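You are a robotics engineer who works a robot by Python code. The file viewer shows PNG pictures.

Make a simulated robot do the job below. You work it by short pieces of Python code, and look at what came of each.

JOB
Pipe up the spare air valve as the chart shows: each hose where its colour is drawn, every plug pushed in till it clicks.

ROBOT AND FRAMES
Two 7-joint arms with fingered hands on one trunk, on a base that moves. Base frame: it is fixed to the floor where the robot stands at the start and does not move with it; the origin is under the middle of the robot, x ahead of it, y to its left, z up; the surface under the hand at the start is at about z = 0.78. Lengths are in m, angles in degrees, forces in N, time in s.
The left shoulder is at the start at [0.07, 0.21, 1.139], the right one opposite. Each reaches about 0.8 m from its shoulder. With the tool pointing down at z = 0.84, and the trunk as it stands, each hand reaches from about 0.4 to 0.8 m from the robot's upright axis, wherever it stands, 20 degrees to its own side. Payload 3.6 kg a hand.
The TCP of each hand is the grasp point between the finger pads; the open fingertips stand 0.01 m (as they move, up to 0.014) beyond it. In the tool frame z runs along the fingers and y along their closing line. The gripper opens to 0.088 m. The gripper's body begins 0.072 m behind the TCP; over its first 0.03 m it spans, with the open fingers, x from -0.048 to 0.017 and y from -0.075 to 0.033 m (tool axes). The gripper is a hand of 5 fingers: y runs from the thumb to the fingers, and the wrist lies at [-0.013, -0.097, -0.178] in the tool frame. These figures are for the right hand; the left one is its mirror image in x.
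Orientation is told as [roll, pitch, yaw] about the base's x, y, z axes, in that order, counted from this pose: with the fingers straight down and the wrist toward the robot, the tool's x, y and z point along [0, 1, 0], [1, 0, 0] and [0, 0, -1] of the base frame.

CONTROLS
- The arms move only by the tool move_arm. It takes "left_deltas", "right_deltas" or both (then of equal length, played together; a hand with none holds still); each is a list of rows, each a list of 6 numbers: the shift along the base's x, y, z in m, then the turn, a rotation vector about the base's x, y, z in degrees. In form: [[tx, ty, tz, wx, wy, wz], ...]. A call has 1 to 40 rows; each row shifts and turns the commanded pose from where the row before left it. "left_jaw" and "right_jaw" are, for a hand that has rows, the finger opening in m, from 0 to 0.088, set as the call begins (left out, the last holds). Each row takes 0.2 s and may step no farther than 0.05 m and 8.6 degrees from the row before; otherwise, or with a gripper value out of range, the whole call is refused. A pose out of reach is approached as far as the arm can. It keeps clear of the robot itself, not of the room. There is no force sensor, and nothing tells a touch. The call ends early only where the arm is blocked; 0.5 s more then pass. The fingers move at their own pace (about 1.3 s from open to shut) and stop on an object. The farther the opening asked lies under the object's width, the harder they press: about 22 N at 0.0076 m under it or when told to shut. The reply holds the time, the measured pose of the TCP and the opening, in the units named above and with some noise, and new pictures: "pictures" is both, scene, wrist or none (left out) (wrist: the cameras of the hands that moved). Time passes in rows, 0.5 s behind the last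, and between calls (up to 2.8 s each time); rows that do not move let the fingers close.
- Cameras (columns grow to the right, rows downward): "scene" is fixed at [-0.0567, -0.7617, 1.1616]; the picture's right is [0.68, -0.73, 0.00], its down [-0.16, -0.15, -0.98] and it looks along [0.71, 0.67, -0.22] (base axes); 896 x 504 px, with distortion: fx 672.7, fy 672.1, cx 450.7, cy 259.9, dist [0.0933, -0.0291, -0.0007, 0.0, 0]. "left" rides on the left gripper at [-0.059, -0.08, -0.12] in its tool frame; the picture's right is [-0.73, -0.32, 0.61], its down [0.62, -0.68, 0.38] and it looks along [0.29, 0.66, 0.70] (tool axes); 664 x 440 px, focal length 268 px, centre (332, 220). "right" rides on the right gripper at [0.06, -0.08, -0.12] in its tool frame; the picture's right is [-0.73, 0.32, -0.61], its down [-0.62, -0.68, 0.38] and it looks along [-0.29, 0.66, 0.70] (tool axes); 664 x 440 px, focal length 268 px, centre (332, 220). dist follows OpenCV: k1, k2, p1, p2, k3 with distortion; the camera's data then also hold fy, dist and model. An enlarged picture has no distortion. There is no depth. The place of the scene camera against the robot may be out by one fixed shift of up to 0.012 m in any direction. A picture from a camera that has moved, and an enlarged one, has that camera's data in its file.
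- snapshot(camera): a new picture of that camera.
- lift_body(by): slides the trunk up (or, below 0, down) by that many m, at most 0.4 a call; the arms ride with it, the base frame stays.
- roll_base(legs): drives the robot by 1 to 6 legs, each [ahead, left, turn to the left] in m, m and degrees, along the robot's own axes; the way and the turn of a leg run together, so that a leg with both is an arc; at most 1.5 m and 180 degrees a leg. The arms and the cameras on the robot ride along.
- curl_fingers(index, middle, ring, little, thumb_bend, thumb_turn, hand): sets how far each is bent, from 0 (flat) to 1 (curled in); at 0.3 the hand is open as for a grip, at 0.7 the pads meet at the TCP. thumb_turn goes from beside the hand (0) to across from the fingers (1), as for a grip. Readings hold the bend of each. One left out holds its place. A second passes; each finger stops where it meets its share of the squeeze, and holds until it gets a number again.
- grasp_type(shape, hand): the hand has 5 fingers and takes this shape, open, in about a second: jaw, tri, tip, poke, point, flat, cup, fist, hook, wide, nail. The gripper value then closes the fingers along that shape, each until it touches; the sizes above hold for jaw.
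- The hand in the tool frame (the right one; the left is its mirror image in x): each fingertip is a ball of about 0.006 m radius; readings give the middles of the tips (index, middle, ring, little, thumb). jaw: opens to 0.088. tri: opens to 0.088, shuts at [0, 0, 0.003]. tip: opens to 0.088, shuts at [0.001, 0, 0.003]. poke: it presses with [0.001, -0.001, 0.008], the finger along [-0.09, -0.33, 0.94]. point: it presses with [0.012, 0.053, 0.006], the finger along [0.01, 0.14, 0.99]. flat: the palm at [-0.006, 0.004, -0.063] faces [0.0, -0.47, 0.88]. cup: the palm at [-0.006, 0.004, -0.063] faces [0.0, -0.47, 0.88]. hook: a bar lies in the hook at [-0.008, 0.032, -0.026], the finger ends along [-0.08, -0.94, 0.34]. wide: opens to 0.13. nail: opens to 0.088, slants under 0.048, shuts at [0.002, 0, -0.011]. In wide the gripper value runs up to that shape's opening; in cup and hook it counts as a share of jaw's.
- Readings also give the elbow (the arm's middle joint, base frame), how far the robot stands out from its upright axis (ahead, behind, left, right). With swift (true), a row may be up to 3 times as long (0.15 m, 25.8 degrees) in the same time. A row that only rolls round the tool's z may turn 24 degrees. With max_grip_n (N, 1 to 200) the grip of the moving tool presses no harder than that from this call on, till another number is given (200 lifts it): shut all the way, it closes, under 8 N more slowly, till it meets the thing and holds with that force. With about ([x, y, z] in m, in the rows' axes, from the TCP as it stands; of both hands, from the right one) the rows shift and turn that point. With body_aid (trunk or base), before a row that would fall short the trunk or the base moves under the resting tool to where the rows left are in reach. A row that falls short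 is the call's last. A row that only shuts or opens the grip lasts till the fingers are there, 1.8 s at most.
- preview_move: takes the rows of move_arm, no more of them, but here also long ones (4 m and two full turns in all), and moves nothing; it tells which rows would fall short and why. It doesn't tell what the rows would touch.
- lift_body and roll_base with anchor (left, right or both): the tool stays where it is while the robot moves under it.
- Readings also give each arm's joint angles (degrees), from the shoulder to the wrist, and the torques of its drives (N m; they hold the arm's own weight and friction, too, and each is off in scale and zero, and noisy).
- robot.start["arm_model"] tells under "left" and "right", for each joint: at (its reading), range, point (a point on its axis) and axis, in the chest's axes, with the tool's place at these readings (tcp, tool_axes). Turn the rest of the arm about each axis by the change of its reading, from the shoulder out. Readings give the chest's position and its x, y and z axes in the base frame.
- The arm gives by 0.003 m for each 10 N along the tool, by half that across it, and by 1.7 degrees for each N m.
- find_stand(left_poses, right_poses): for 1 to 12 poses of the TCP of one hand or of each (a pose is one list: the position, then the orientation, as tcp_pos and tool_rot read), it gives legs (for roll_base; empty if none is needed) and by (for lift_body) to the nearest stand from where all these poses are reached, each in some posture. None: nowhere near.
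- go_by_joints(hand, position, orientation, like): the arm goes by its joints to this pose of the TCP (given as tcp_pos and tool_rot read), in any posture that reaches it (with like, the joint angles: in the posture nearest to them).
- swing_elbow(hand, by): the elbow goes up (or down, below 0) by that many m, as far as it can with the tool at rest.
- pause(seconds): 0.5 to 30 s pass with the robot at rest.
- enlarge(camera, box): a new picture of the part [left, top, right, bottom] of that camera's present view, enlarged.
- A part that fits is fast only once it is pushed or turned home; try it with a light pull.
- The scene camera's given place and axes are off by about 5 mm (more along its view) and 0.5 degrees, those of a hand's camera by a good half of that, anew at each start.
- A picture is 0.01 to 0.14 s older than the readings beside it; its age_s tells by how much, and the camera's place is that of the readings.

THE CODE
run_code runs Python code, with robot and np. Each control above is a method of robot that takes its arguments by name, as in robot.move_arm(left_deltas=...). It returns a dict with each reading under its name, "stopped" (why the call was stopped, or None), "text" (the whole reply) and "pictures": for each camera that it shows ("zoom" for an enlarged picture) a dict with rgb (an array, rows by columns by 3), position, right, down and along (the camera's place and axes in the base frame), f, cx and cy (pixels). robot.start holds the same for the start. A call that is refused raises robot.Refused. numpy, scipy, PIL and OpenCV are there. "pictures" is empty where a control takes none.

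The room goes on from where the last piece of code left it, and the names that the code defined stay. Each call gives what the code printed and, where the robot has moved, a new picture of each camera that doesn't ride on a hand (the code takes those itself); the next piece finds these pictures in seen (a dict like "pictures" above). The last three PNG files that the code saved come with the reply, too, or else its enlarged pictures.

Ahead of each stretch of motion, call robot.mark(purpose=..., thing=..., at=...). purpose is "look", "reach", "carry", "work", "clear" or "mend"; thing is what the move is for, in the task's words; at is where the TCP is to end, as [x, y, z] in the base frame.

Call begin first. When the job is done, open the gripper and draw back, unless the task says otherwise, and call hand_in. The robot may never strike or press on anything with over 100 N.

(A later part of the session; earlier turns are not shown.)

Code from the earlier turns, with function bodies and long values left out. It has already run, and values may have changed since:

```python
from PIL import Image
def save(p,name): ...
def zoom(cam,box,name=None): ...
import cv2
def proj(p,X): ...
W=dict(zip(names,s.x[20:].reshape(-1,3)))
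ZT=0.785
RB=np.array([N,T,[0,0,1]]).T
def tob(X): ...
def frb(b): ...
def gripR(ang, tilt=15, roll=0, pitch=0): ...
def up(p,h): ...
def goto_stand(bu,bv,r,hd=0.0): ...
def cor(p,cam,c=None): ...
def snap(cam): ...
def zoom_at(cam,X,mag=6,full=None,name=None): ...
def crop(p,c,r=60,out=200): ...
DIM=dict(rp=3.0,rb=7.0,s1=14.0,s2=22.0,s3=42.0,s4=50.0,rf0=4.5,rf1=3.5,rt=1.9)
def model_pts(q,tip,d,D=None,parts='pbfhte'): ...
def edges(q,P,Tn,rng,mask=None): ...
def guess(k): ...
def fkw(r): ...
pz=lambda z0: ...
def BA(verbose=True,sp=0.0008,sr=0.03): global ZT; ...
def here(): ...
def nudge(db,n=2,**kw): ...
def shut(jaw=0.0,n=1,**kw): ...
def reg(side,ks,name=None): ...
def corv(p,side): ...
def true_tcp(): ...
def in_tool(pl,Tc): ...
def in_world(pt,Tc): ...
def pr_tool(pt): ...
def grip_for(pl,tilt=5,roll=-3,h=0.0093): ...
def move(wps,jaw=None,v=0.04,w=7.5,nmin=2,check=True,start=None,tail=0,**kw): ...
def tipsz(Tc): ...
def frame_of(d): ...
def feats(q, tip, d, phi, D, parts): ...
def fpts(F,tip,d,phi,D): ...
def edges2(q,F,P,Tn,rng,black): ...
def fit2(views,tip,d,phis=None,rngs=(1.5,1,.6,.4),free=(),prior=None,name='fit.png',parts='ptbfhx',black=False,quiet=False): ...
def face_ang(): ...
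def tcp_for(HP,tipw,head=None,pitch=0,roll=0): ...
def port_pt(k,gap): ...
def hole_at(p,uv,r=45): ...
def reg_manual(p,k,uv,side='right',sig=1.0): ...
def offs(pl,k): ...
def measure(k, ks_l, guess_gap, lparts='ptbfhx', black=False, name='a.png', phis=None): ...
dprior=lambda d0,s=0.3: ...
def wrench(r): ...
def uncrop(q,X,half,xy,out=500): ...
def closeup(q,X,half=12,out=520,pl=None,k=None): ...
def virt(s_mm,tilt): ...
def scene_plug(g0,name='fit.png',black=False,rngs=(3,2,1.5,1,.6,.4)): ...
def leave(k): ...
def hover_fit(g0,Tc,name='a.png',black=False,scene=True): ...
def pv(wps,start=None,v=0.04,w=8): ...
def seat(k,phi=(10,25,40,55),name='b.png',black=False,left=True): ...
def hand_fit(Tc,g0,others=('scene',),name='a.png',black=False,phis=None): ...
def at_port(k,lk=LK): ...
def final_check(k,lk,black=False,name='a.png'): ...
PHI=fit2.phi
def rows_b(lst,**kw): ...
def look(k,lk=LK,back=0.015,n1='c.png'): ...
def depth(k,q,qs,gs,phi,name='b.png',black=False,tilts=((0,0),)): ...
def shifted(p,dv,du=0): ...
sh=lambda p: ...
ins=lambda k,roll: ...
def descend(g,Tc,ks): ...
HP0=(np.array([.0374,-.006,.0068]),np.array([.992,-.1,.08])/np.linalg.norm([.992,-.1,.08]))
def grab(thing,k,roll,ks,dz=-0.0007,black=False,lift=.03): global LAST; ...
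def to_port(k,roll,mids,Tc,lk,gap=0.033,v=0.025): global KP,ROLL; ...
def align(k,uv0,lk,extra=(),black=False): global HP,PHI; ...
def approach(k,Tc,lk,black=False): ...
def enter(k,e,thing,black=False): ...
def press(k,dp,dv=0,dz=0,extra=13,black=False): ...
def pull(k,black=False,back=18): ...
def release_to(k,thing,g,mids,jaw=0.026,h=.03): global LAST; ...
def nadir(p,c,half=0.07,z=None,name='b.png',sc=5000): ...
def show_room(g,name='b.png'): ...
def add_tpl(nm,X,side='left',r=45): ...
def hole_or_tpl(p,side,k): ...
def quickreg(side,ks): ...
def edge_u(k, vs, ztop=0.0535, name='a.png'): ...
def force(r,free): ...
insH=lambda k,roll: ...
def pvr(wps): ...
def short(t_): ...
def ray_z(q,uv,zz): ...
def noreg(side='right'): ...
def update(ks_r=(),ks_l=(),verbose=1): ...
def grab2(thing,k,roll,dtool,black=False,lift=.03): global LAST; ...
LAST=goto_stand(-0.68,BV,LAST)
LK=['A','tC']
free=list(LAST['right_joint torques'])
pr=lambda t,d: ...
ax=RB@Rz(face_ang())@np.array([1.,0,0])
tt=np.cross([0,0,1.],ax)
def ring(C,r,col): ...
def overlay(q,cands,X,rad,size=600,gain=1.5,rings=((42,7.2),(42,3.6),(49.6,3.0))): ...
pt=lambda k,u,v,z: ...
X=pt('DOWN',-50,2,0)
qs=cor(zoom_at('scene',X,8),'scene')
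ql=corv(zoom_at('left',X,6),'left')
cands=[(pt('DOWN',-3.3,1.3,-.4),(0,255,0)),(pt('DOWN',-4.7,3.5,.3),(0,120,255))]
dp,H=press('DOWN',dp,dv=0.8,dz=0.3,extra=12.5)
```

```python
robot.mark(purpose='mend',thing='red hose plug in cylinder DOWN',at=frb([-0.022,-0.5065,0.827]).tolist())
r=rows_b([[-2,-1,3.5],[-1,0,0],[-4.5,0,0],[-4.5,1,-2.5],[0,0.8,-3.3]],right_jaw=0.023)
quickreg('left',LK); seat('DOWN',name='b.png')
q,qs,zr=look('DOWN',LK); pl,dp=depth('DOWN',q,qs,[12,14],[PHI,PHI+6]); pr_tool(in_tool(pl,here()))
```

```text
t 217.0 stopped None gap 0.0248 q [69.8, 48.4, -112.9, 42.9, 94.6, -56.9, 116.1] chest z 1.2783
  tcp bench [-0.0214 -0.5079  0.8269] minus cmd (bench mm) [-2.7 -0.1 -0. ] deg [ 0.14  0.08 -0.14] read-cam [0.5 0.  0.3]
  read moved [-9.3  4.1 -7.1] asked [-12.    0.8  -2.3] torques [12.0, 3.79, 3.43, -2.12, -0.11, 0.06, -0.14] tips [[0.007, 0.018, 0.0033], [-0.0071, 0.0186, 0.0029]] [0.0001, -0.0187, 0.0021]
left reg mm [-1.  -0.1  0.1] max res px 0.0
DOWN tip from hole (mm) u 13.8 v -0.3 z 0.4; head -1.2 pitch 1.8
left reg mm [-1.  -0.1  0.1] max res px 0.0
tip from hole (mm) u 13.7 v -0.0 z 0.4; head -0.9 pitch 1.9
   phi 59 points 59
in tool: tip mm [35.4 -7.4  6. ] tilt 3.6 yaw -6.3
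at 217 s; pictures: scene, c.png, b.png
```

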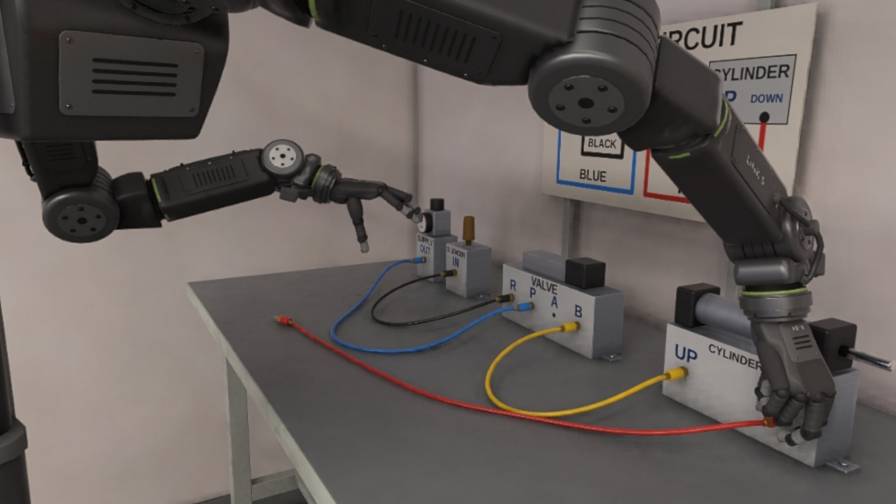

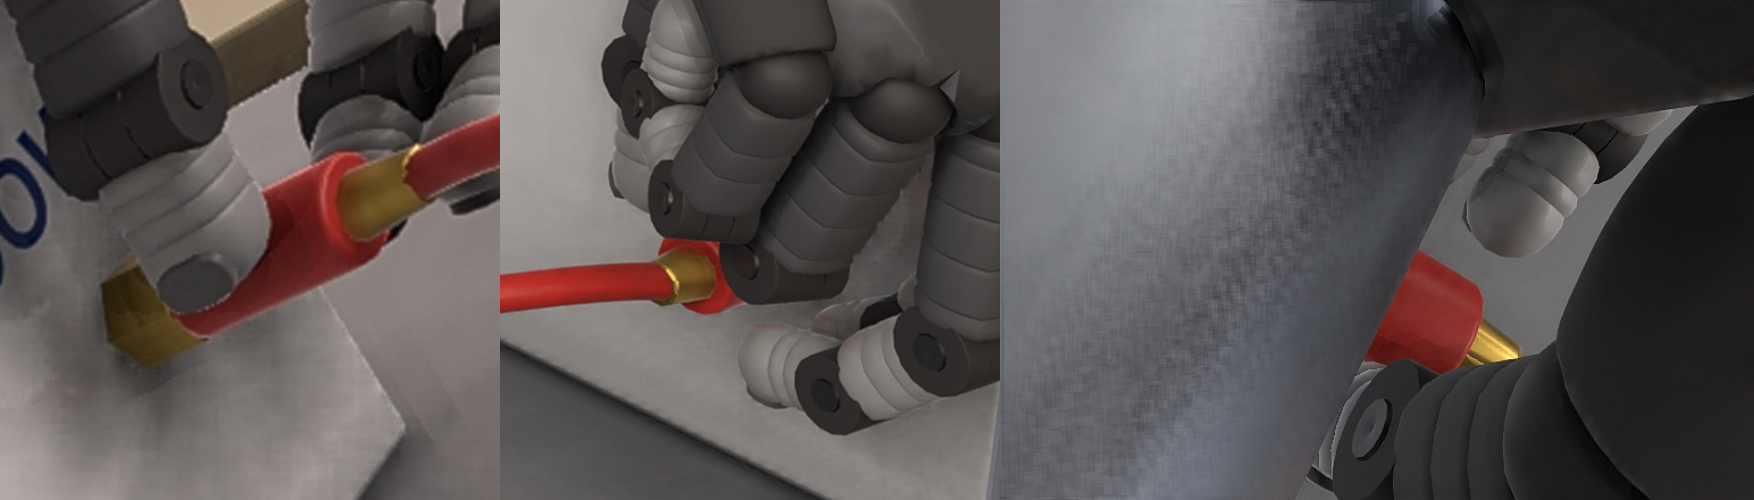

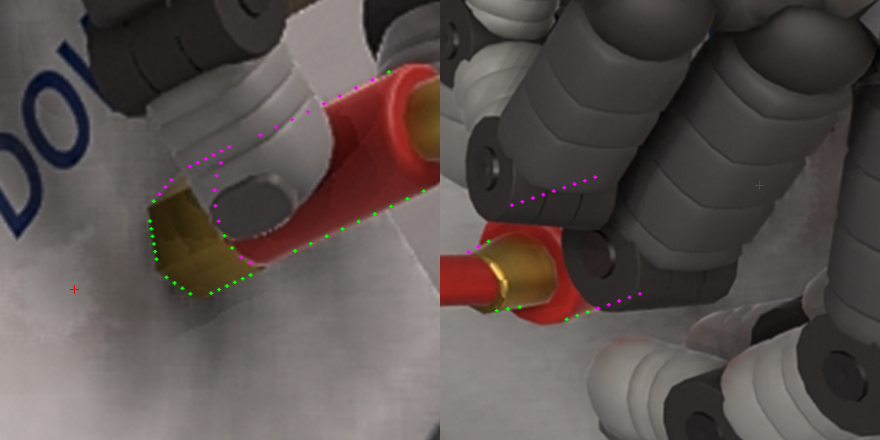

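```python
robot.mark(purpose='work',thing='red hose plug in cylinder DOWN',at=frb([-0.02,-0.5065,0.827]).tolist())
r=rows_b([[-1.3,1.5,0],[0,0,0],[0,0,0]],right_jaw=0.0,max_grip_n=15); force(r,free)
r=rows_b([[3,0.2,0.3],[3,0.2,0.3],[3,0,0],[0,0,0]]); force(r,free)
q,qs,zr=look('DOWN',LK); pl,dp=depth('DOWN',q,qs,[12,14],[PHI,PHI+6]); pr_tool(in_tool(pl,here()))
```

```text
t 218.2 stopped None gap 0.0107 q [70.1, 48.7, -113.0, 43.8, 94.2, -56.9, 116.8] chest z 1.2783
  tcp bench [-0.0227 -0.5063  0.8282] minus cmd (bench mm) [-2.6 -0.   1.4] deg [ 0.12  0.16 -0.13] read-cam [-0.  -0.3 -0.9]
  read moved [-1.6  1.1  0.1] asked [-1.3  1.5  0. ] torques [11.85, 4.39, 2.67, -1.8, -0.26, -0.01, -0.02] tips [[0.0067, 0.0088, 0.003], [-0.0066, 0.0083, 0.0016]] [0.0003, -0.0115, 0.0021]
force only [-0.5 -0.5  0.3] res [ 1.07  0.25 -0.86  0.49  0.01  0.08  0.01]
with moment [-2.73 -0.02  1.57 -0.12 -0.45  0.04]
t 219.4 stopped None gap 0.0062 q [68.9, 46.3, -111.8, 38.8, 95.7, -58.2, 113.7] chest z 1.2778
  tcp bench [-0.0203 -0.507   0.8296] minus cmd (bench mm) [-9.3 -1.1  2.1] deg [-0.02  0.63 -0.19] read-cam [ 0.5 -0.2  0.6]
  read moved [ 2.9 -0.4  2.9] asked [9.  0.4 0.6] torques [19.87, 0.33, 6.37, -3.49, -0.32, 3.63, 0.36] tips [[0.007, 0.0078, 0.0027], [-0.0066, 0.0084, 0.0032]] [-0.0022, -0.0117, 0.0023]
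force only [17.5  2.4  0. ] res [ 1.16 -0.33 -1.13  0.14  0.05  0.08 -0.05]
with moment [17.27  2.66  0.24 -0.1  -0.07  0.06]
left reg mm [-1.  -0.8 -0.8] max res px 0.1
tip from hole (mm) u 14.3 v -0.4 z -0.2; head 0.7 pitch 1.3
   phi 54 points 69
in tool: tip mm [34.8 -5.1  8.4] tilt 4.3 yaw -7.8
at 219 s; pictures: scene, c.png, b.png
```

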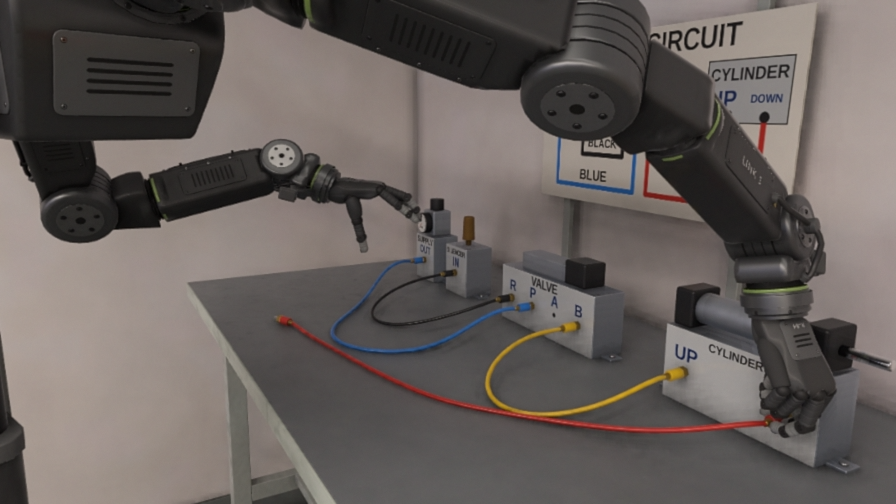

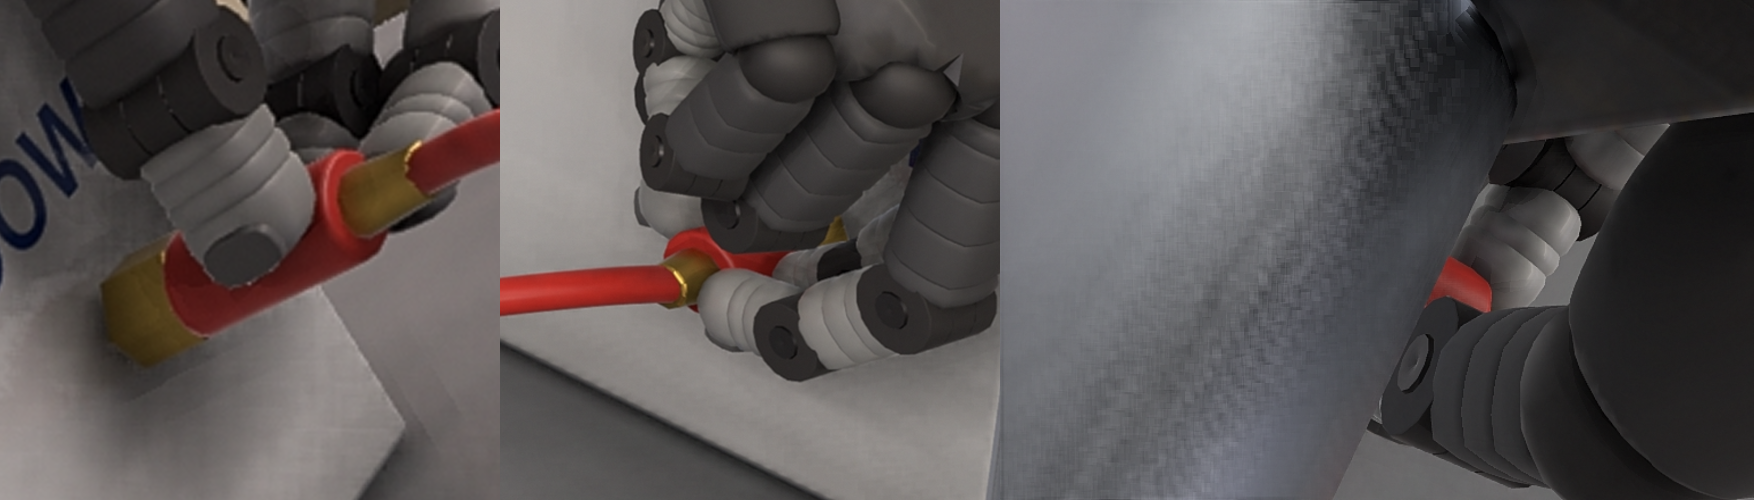

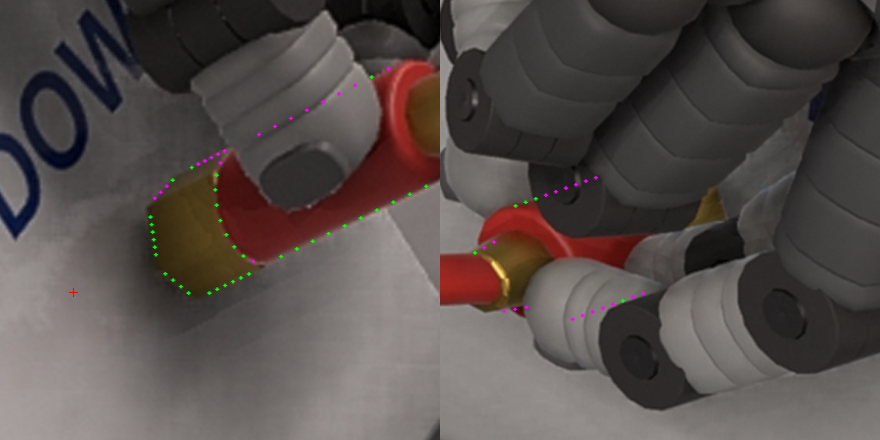

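```python
dp=pull('DOWN',back=11.5); force(LAST,free)
z=zoom('scene',[240,285,340,345],'a.png')
```

```text
t 220.5 stopped None gap 0.0059 q [70.2, 49.2, -112.7, 44.7, 93.4, -57.0, 117.5] chest z 1.2785
  tcp bench [-0.0206 -0.5055  0.8286] minus cmd (bench mm) [1.9 0.4 1.1] deg [ 0.09 -0.07 -0.12] read-cam [-0.8  0.   0.3]
  read moved [-1.7  1.2 -1.3] asked [-11.5   0.    0. ] torques [9.8, 2.71, 2.37, -0.13, 0.4, -0.46, -0.22] tips [[0.0071, 0.0089, 0.0038], [-0.0074, 0.0084, 0.0034]] [-0.0003, -0.0097, 0.0015]
left reg mm [-0.9 -0.2  1.3] max res px 0.3
tip from hole (mm) u 13.9 v -0.1 z -0.1; head -0.7 pitch 1.7
   phi 53 points 78
in tool: tip mm [35.9 -4.5  7.3] tilt 4.0 yaw -6.3
force only [-3.9  2.4 -1.7] res [ 1.01  0.31 -0.86  0.33  0.06  0.11 -0.04]
with moment [-5.68  2.37 -0.77  0.04 -0.35  0.08]
at 221 s; pictures: scene, c.png, b.png, a.png
```

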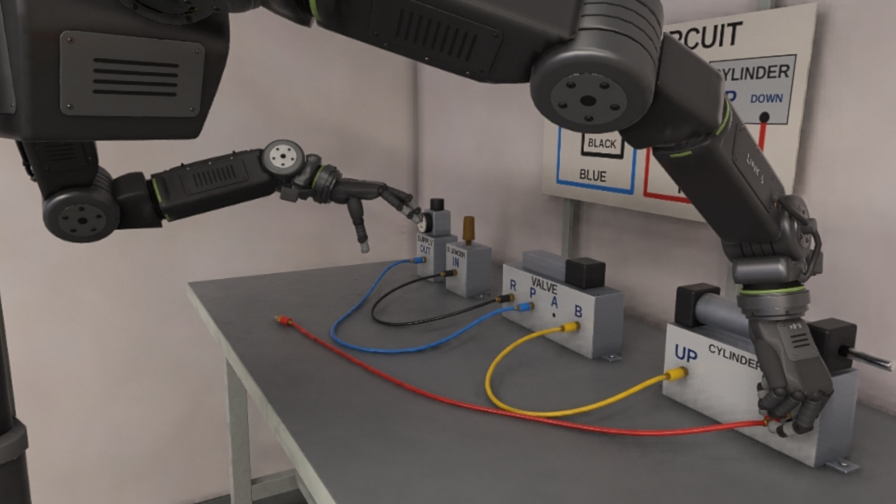

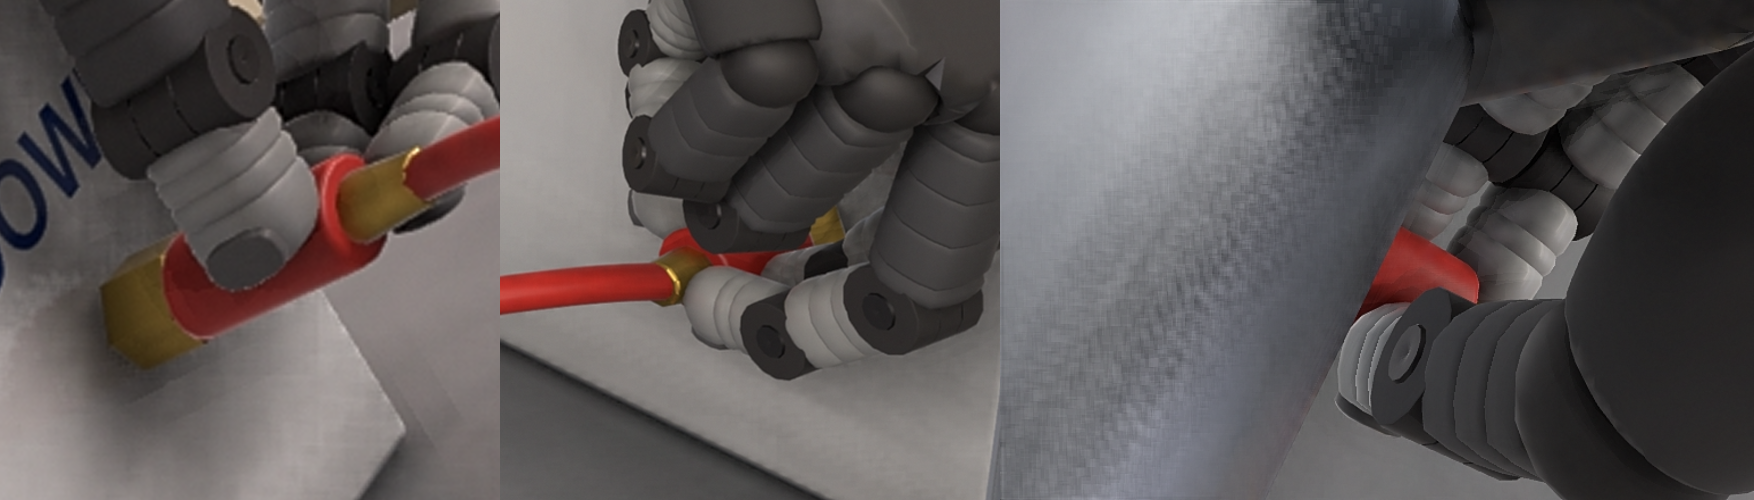

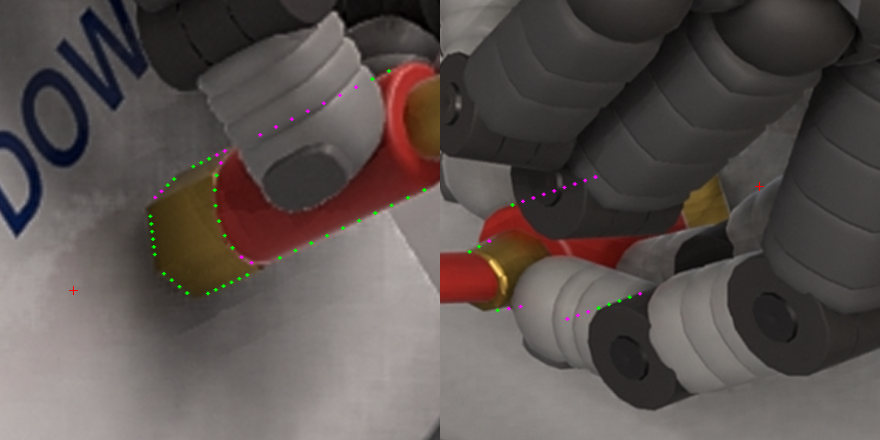

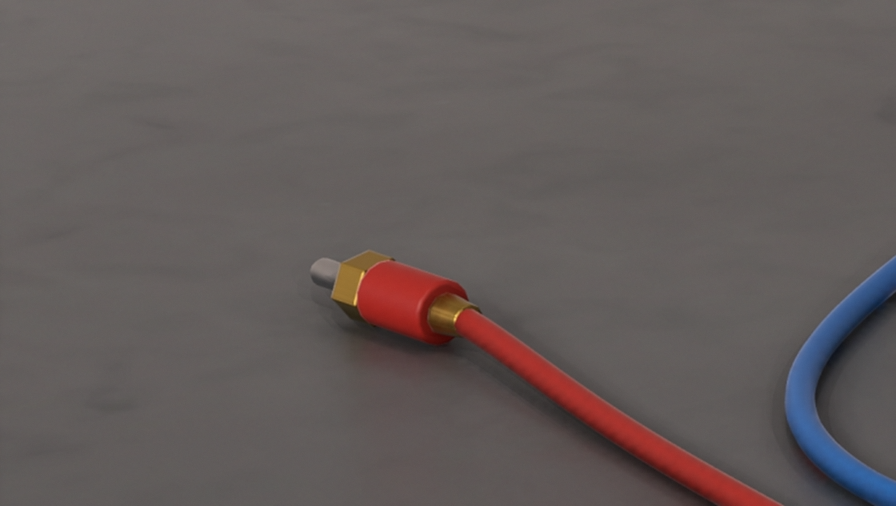

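```python
qz=cor(z,'scene')
A_=ray_z(qz,(318,270),ZT+.0073); B_=ray_z(qz,(468,320),ZT+.0068); print(tob(A_),tob(B_),np.linalg.norm(A_-B_))
d_=(A_-B_)/np.linalg.norm(A_-B_)
plr2=scene_plug((A_,d_),'fit.png')
g=grip_for(plr2,h=.009); print(tob(g[0]))
x,y,h=LAST['robot x, y, heading']; b0=tob(np.array([x,y,0])); print('base',b0,h)
for bv in (0.08,0.14,0.2,0.26,0.3):
    dv=bv-b0[1]; sh=lambda p:shifted(p,dv)
    ws=[leave('DOWN'),(frb([-0.2,-0.42,.91]),gripR(35,5,12)),sh(up(g,.11)),sh(up(g,.03)),sh(g),sh(up(g,.03)),sh((frb([-0.29,0.05,.87]),gripR(55,5,5))),sh((frb([-0.17,-0.085,.87]),gripR(12,5,15))),
        sh(tcp_for(HP0,port_pt('A',.033),pitch=.5,roll=18)),sh(tcp_for(HP0,port_pt('A',-.03),pitch=.5,roll=18))]
    print(bv,pv(ws)[:260].replace('\n',' '))
```

```text
[-0.3744  0.2211  0.789 ] [-0.3554  0.1743  0.7885] 0.05046008921960113
tip [-0.3752  0.2189  0.7899] head 114.1 pitch 2.3 phi 9 score 0.42 {} sd [0.18 0.29 0.1  0.16 0.1 ]
[-0.3597  0.1842  0.7907]
base [-0.6834 -0.1861  0.    ] -0.6
0.08 right hand would fall short: row 7 (row 7: joint 6, 7 at its end (1 is at the shoulder); short by 0.03 m and 12.0 degrees; another posture of the arm reaches the last pose; with body_aid the robot looks for a place from which the rows are in reach)
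0.14 right hand would fall short: row 3, 4, 7, 8, 9, 10 (row 3: joint 3, 6 at its end (1 is at the shoulder); short by 0.044 m and 11.0 degrees; another posture of the arm reaches the last pose; with body_aid the robot looks for a place from which the rows are in r
0.2 right hand would fall short: row 3, 4, 8, 9, 10 (row 3: joint 3, 4, 6 at its end (1 is at the shoulder); short by 0.067 m and 20.0 degrees; another posture of the arm reaches the last pose; with body_aid the robot looks for a place from which the rows are in r
0.26 right hand would fall short: row 3 (row 3: joint 4 at its end (1 is at the shoulder); short by 0.061 m and 21.0 degrees; another posture of the arm reaches the last pose; with body_aid the robot looks for a place from which the rows are in reach)
0.3 right hand would fall short: row 3, 10 (row 3: joint 4 at its end (1 is at the shoulder); short by 0.054 m and 21.0 degrees; the last pose is in reach with the trunk moved by -0.05 m; with body_aid the robot looks for a place from which the rows are in reach)
at 221 s; pictures: scene, fit.png
```

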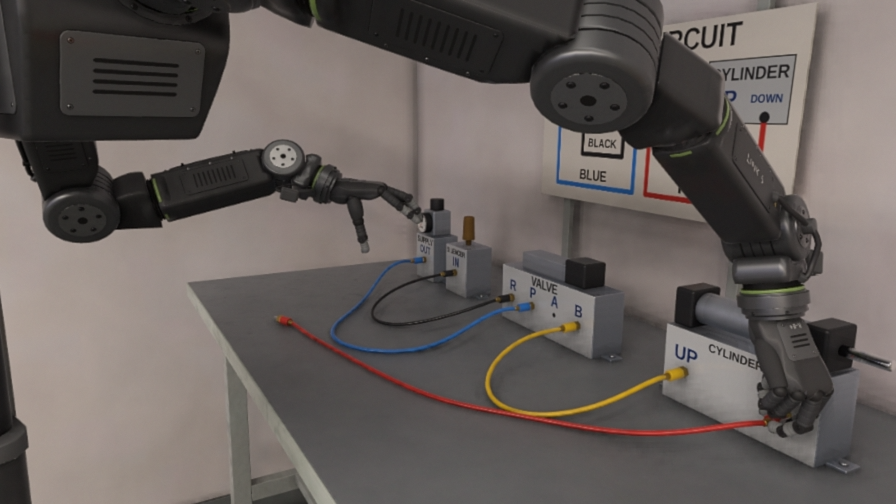

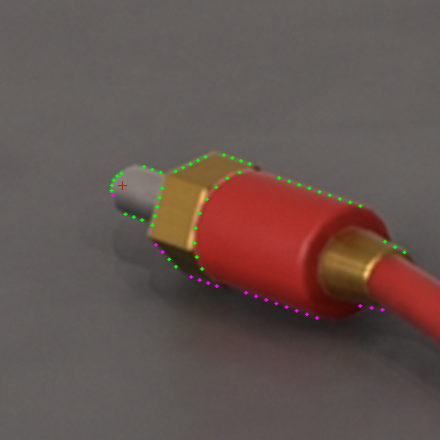

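```python
for bv in (0.24,0.265):
  dv=bv-b0[1]; sh=lambda p:shifted(p,dv)
  for nm,tp in {'a':(frb([-0.26,0.08,.885]),gripR(65,5,5)),'b':(frb([-0.28,0.10,.87]),gripR(80,5,0)),'c':(frb([-0.22,0.03,.89]),gripR(45,5,10))}.items():
    ws=[leave('DOWN'),sh(tp),sh(up(g,.03)),sh(g),sh(up(g,.03)),sh((frb([-0.29,0.05,.86]),gripR(65,5,3))),sh((frb([-0.17,-0.085,.87]),gripR(12,5,15))),
        sh(tcp_for(HP0,port_pt('A',.033),pitch=.5,roll=18)),sh(tcp_for(HP0,port_pt('A',-.03),pitch=.5,roll=18))]
    print(bv,nm,tob(sh(tp)[0]),pv(ws)[:260].replace('\n',' '))
```

```text
0.24 a [-0.26   -0.3461  0.885 ] every row is in reach
0.24 b [-0.28   -0.3261  0.87  ] every row is in reach
0.24 c [-0.22   -0.3961  0.89  ] every row is in reach
0.265 a [-0.26   -0.3711  0.885 ] every row is in reach
0.265 b [-0.28   -0.3511  0.87  ] every row is in reach
0.265 c [-0.22   -0.4211  0.89  ] every row is in reach
at 221 s; pictures: scene
```

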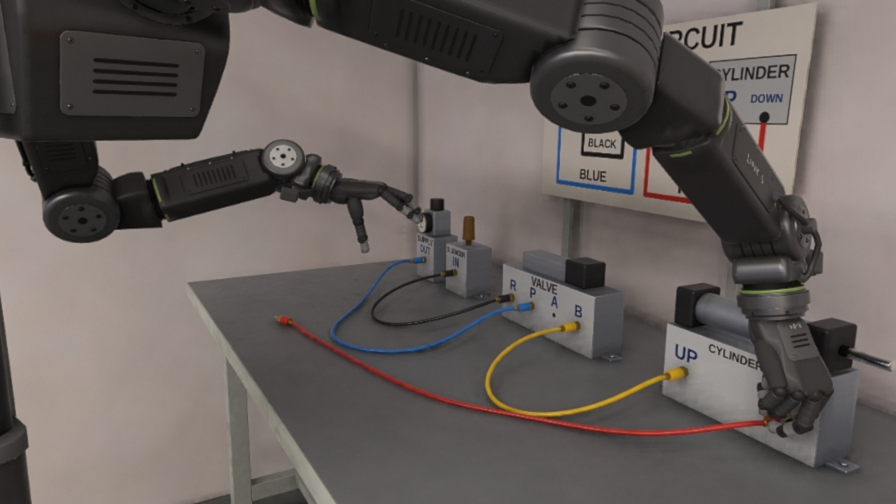

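```python
BV=0.25; dv=BV-b0[1]; tp=shifted((frb([-0.28,0.10,.87]),gripR(80,5,0)),dv)
wps=[leave('DOWN'),(frb([-0.11,-0.48,.885]),gripR(18,5,17)),tp]
t_=pv(wps+[shifted(up(g,.03),dv),shifted(g,dv)]); print(t_); assert 'every row' in t_
robot.mark(purpose='clear',thing='red plug in port DOWN',at=wps[0][0].tolist())
LAST=robot.move_arm(right_deltas=[[0.]*6],right_jaw=0.026)
robot.mark(purpose='reach',thing='red hose, second plug',at=g[0].tolist())
wps[0]=leave('DOWN'); r=move(wps,v=0.035,w=7.8)
quickreg('left',LK); seat('DOWN',name='b.png'); seat('UP',name='a.png'); seat('B',name='c.png')
```

```text
every row is in reach
t 225.7 stopped None gap 0.0283 q [65.8, 68.3, -123.7, 134.6, 1.5, -75.8, 127.2] chest z 1.2762
  tcp bench [-0.2802 -0.3332  0.8692] minus cmd (bench mm) [-0.2  2.9 -0.8] deg [-0.14  0.19 -0.17] read-cam [-0.4 -1.1 -0.7]
left reg mm [-1.6 -0.   0.5] max res px 0.2
DOWN tip from hole (mm) u 13.7 v -0.0 z 0.2; head -0.6 pitch 1.6
UP tip from hole (mm) u 13.7 v 0.2 z 0.2; head 0.4 pitch 1.6
B tip from hole (mm) u 13.9 v -0.1 z -0.0; head 0.2 pitch 0.7
at 226 s; pictures: scene, b.png, a.png, c.png
```

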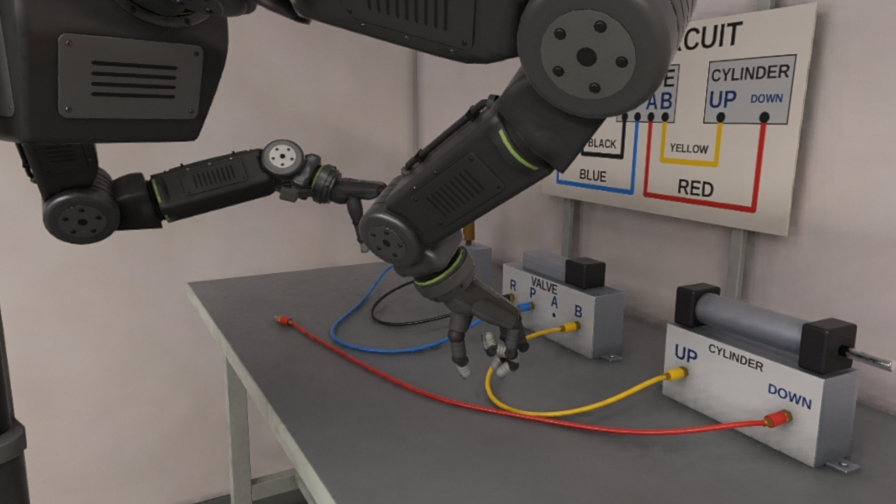

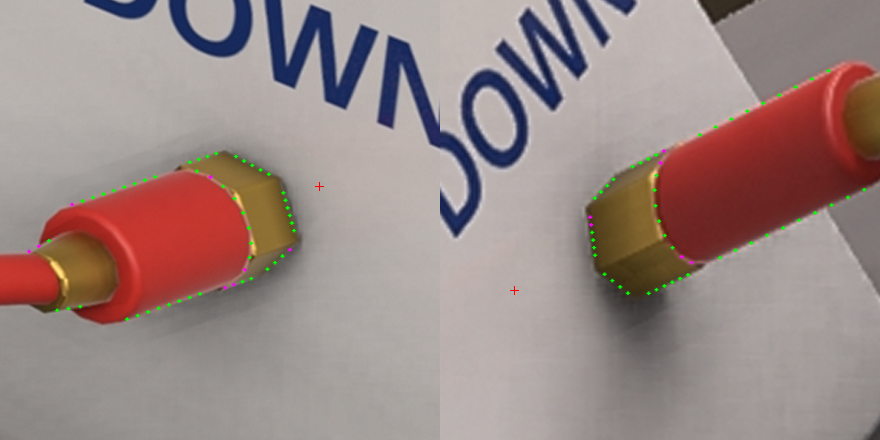

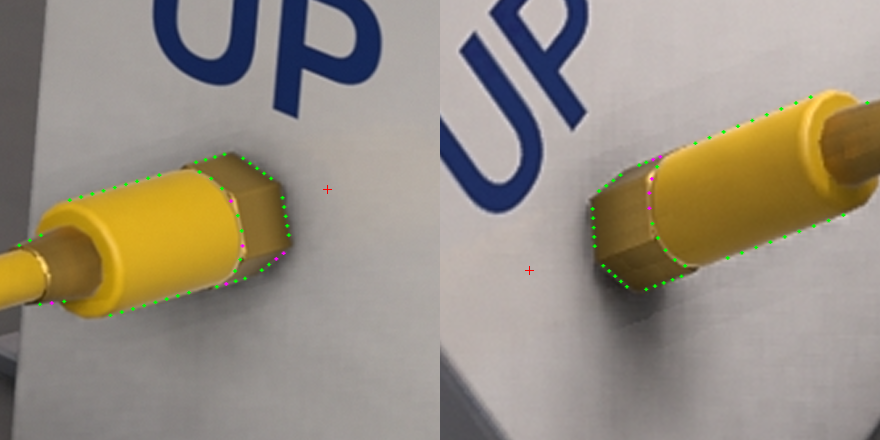

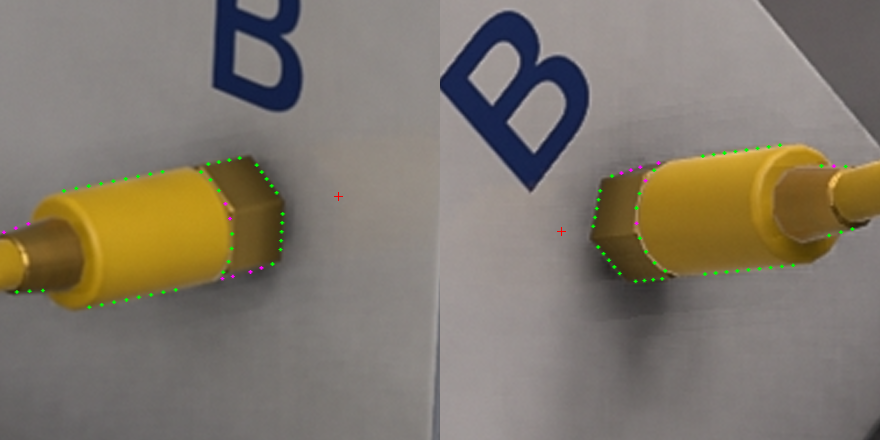

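```python
LAST=goto_stand(-0.68,BV,LAST); print(LAST['stopped'],LAST['robot x, y, heading'],tob(np.array([*LAST['robot x, y, heading'][:2],0])))
plr2=scene_plug(plr2,'fit.png'); g=grip_for(plr2,h=.009)
t_=pv([up(g,.03),g]); print(t_); assert 'every row' in t_
r=move([up(g,.03)],v=0.03,w=7.5,tail=1)
save(snap('right'),'c.png'); save(snap('left'),'b.png')
```

```text
None [0.3081, 0.3626, -1.1] [-0.6706  0.2499  0.    ]
tip [-0.3751  0.2196  0.7897] head 114.1 pitch 1.9 phi 8 score 0.35 {} sd [0.18 0.29 0.1  0.16 0.11]
every row is in reach
t 230.7 stopped None gap 0.0283 q [47.9, 55.9, -121.2, 130.2, -21.6, -69.0, 111.3] chest z 1.2777
  tcp bench [-0.3589  0.1843  0.8207] minus cmd (bench mm) [ 0.7 -0.6  0. ] deg [0.18 0.02 0.01] read-cam [-0.3 -0.5 -0.6]
at 231 s; pictures: scene, fit.png, c.png, b.png
```

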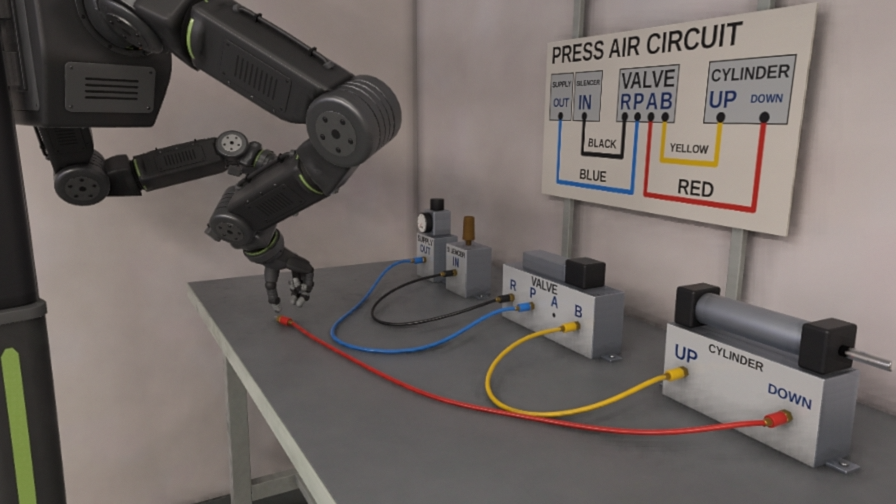

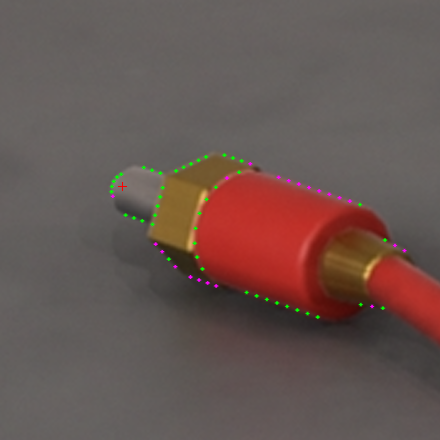

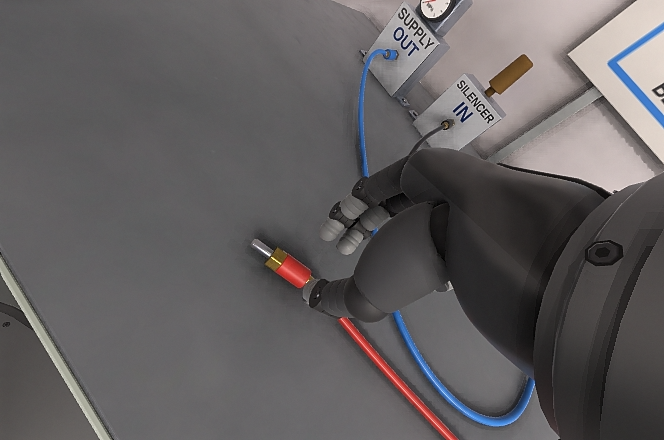

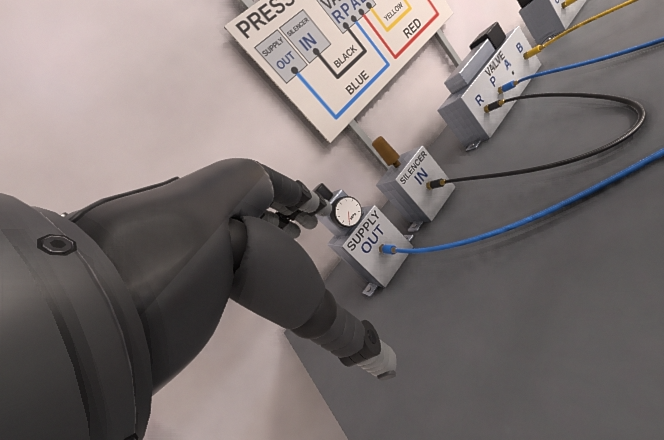

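```python
Tc=noreg(); pl=hover_fit(plr2,Tc,'a.png'); plm=hover_fit(pl,Tc,'b.png',scene=False)
zc=(pl[0]-pl[1]*.032)[2]; print(zc-ZT)
g=grip_for(pl,h=min(zc-ZT,.0069)+.0016)
r=move([up(g,.02),up(g,.005),g],v=0.012,start=Tc,tail=0)
Tc=noreg(); e=Tc[0]-g[0]; print('true-goal bench',np.round(e@RB*1000,1),'tool',np.round(Tc[1].T@e*1000,1),r['right_fingertips']); tipsz(Tc)
H_,pl_=hand_fit(Tc,in_tool(pl,Tc),others=('scene',),name='c.png')
print('wanted',in_tool(pl,g))
```

```text
tip [-0.3745  0.2215  0.7891] head 114.5 pitch 2.1 phi 5 score 0.42 {} sd [0.03 0.03 0.03 0.1  0.1 ]
tip [-0.3738  0.2216  0.7892] head 112.5 pitch 0.7 phi 9 score 0.61 {} sd [0.16 0.03 0.26 0.23 0.35]
0.006182671828378061
t 232.2 stopped None gap 0.0283 q [44.6, 52.5, -120.3, 123.9, -23.4, -67.2, 113.7] chest z 1.2777
  tcp bench [-0.3597  0.1877  0.791 ] minus cmd (bench mm) [-1.   0.7  1.5] deg [ 0.1   0.02 -0.43] read-cam [-1.6  0.9  0.2]
true-goal bench [-1.8  0.9  1.6] tool [ 1.7 -1.2 -1.5] [[0.0076, 0.0177, 0.0026], [-0.0067, 0.0196, 0.0035], [-0.0211, -0.0056, -0.0459], [-0.03, -0.0062, -0.0522], [0.0007, -0.0205, 0.0019]]
tip centres over table mm [8.4 6.4 6.5]
tip [-0.3737  0.2215  0.7881] head 111.8 pitch 0.2 phi 12 score 0.47 {} sd [0.03 0.03 0.04 0.12 0.12]
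in tool: tip mm [35.6  1.6  6.3] tilt 5.0 yaw 2.3
wanted (array([ 0.0378, -0.    ,  0.0037]), array([0.9987, 0.0019, 0.0509]))
at 232 s; pictures: scene, a.png, b.png, c.png
```

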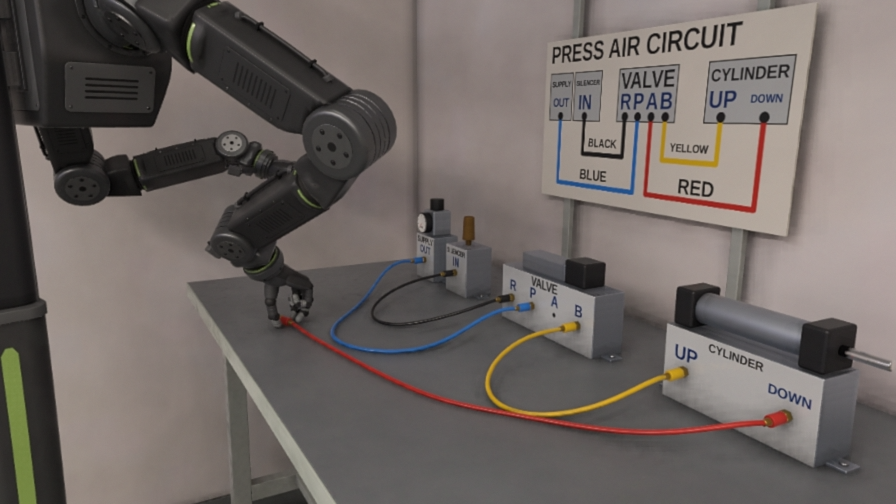

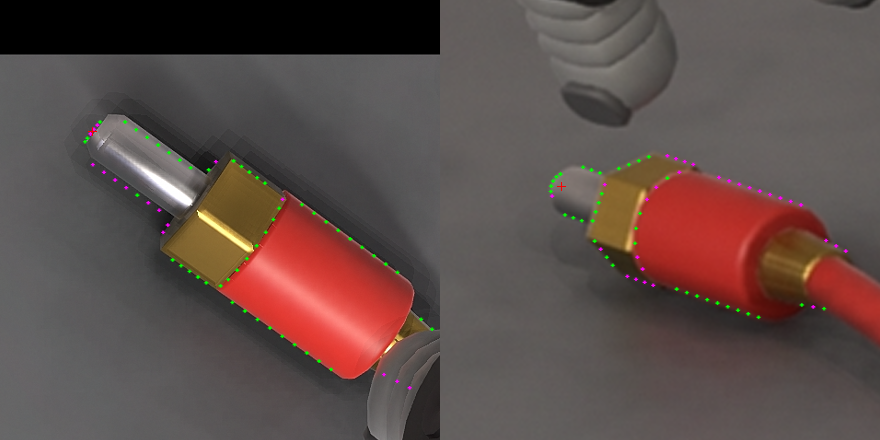

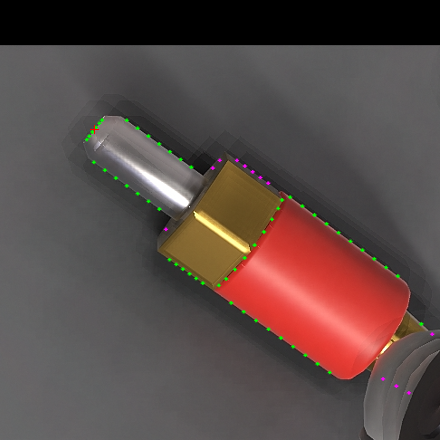

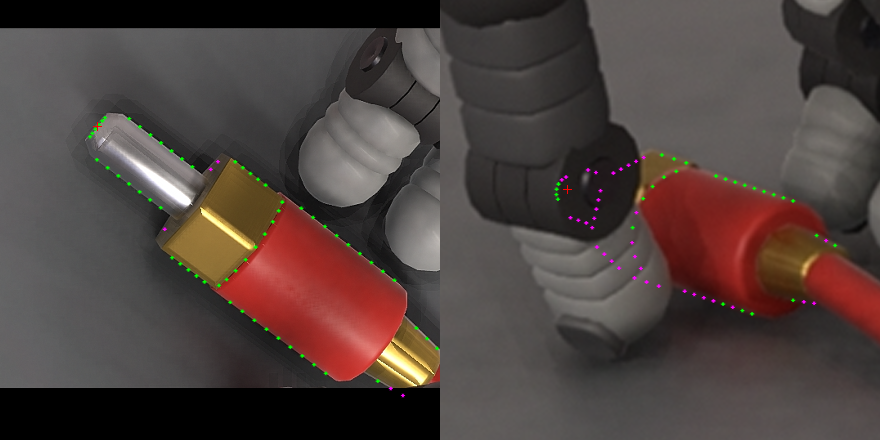

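```python
Tc,HP=grab2('red hose, second plug to valve A','A',18,[-3.2,0.3,-0.5])
```

```text
t 233.4 stopped None gap 0.0109 q [44.7, 53.1, -120.2, 123.9, -23.5, -66.7, 113.7] chest z 1.2777
  tcp bench [-0.3583  0.185   0.7908] minus cmd (bench mm) [ 0.4 -2.   1.3] deg [ 0.09  0.06 -0.36] read-cam [-0.2  0.4  1.3]
[0.0072, 0.0103, 0.0034] [-0.0072, 0.0061, 0.0032] [-0.0002, -0.0155, 0.0018]
t 235.3 stopped None gap 0.0093 q [48.2, 56.0, -121.1, 130.2, -21.1, -68.7, 111.1] chest z 1.274
  tcp bench [-0.3569  0.1844  0.8214] minus cmd (bench mm) [ 1.7 -0.8 -0.3] deg [-0.11 -0.03  0.02] read-cam [ 0.1  0.5 -1.3]
[0.0071, 0.0085, 0.004] [-0.0082, 0.006, 0.0032] [-0.0002, -0.0144, 0.0018]
tip [-0.3748  0.2196  0.8164] head 115.1 pitch 0.6 phi 16 score 0.32 {} sd [0.04 0.03 0.05 0.13 0.12]
in tool: tip mm [38.7 -2.3  7.7] tilt 4.3 yaw -0.9
at 235 s; pictures: scene, b.png, a.png
```

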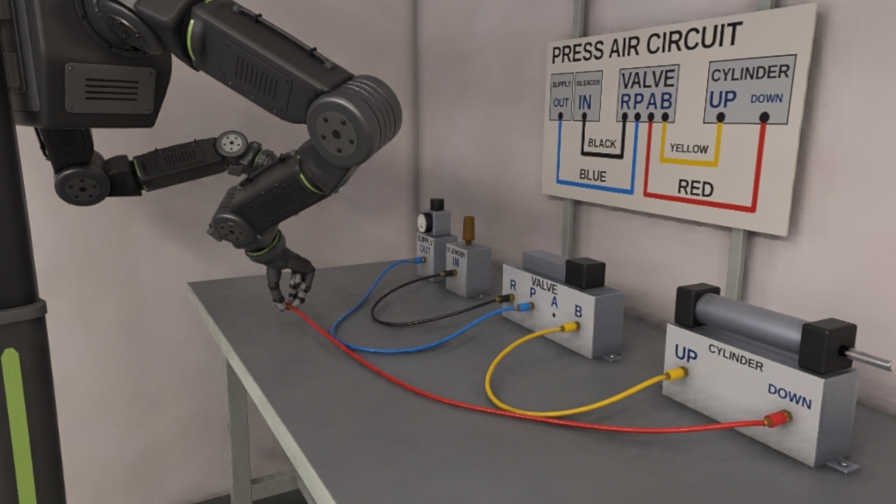

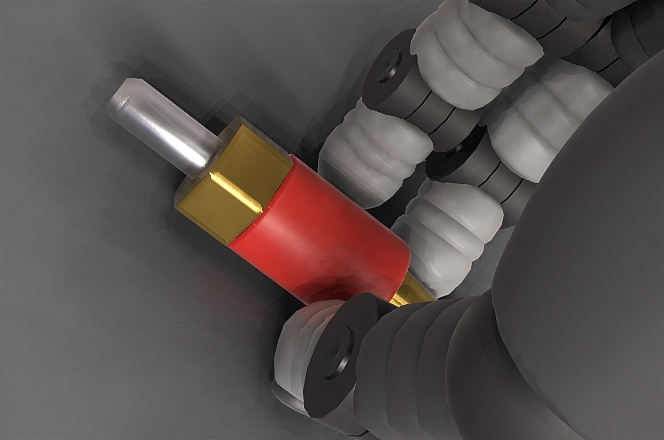

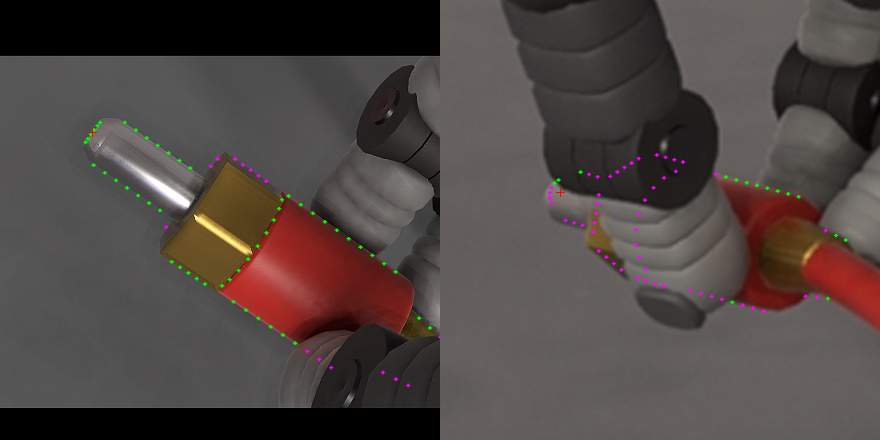

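```python
mids=[(frb([-0.30,0.06,.86]),gripR(68,5,3)),(frb([-0.17,-0.085,.862]),gripR(12,5,15))]
zh,uv=to_port('A',18,mids,Tc,['A'],v=0.026)
```

```text
every row is in reach
t 240.2 stopped None gap 0.0069 q [59.0, 63.0, -92.9, 69.5, 65.9, -63.2, 128.7] chest z 1.2765
  tcp bench [-0.0722 -0.0954  0.8299] minus cmd (bench mm) [-0.7  1.5  0.4] deg [0.17 0.11 0.37] read-cam [ 1.4 -1.9 -0.5]
[[0.0084, 0.0084, 0.0036], [-0.0071, 0.0058, 0.0029], [-0.0207, -0.0027, -0.0548], [-0.0305, -0.0045, -0.0597], [-0.0005, -0.0132, 0.0026]]
left reg mm [-1.5  1.2  1. ] max res px 0.1
predicted [332.4039 219.2378]
at 240 s; pictures: scene, b.png, c.png, a.png
```

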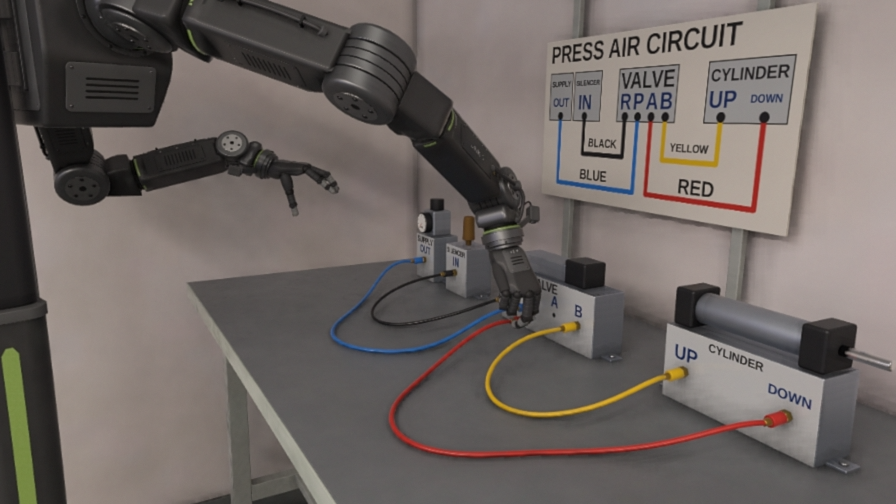

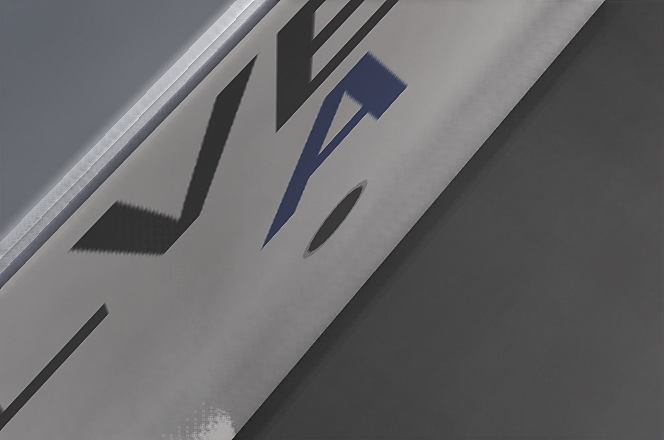

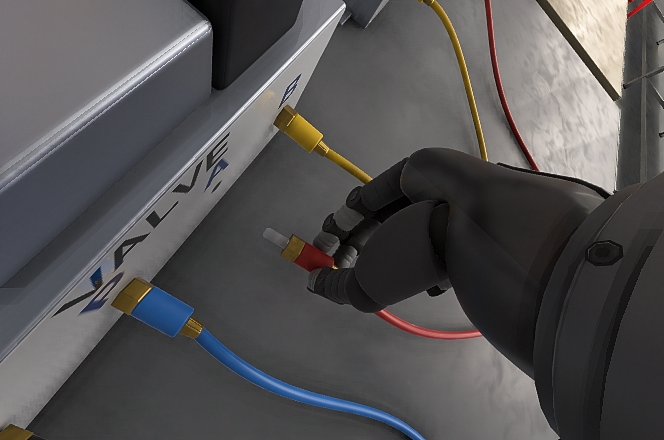

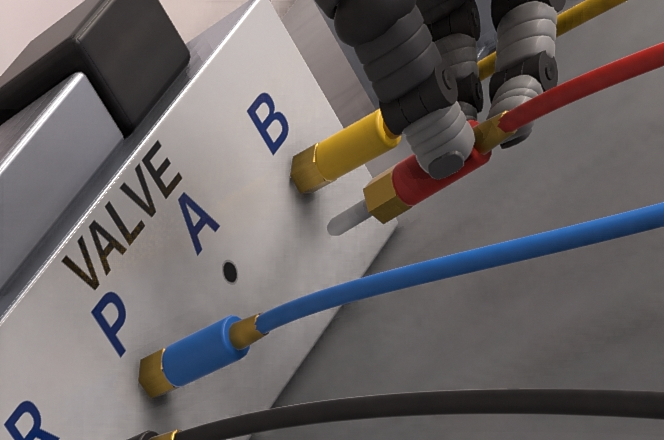

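```python
Tc=align('A',(335.3,219.2),['A'])
add_tpl('tP',W['P']+np.array([0,0,0.022]),r=45); add_tpl('tR2',W['R']+np.array([0,0,0.022]),r=45)
LK=['tP','tR2']
tiles=[]
for k in ('R','P','B'):
    zz=zoom_at('right',port_pt(k,.003),6)
    if zz is not None: q_=corv(zz,'right'); X=port_pt(k,.003); sc=q_['f']/((X-q_['position'])@q_['along'])/1000; tiles.append(crop(q_,proj(q_,X),sc*16,480))
Image.fromarray(np.hstack(tiles)).save('b.png')
```

```text
hole A [335.1333 219.449 ] 960
left A [ 7.1 -5.9] 219
tip [-0.0325 -0.0894  0.8237] head 3.5 pitch -3.4 phi 52 score 0.47 {} sd [0.02 0.03 0.02 0.1  0.08]
in tool: tip mm [38.6 -4.3 10.4] tilt 8.9 yaw -2.6
tip from hole (mm) u -33.3 v 4.4 z -2.1; head 3.4 pitch -3.4
at 240 s; pictures: portsl.png, c.png, b.png
```

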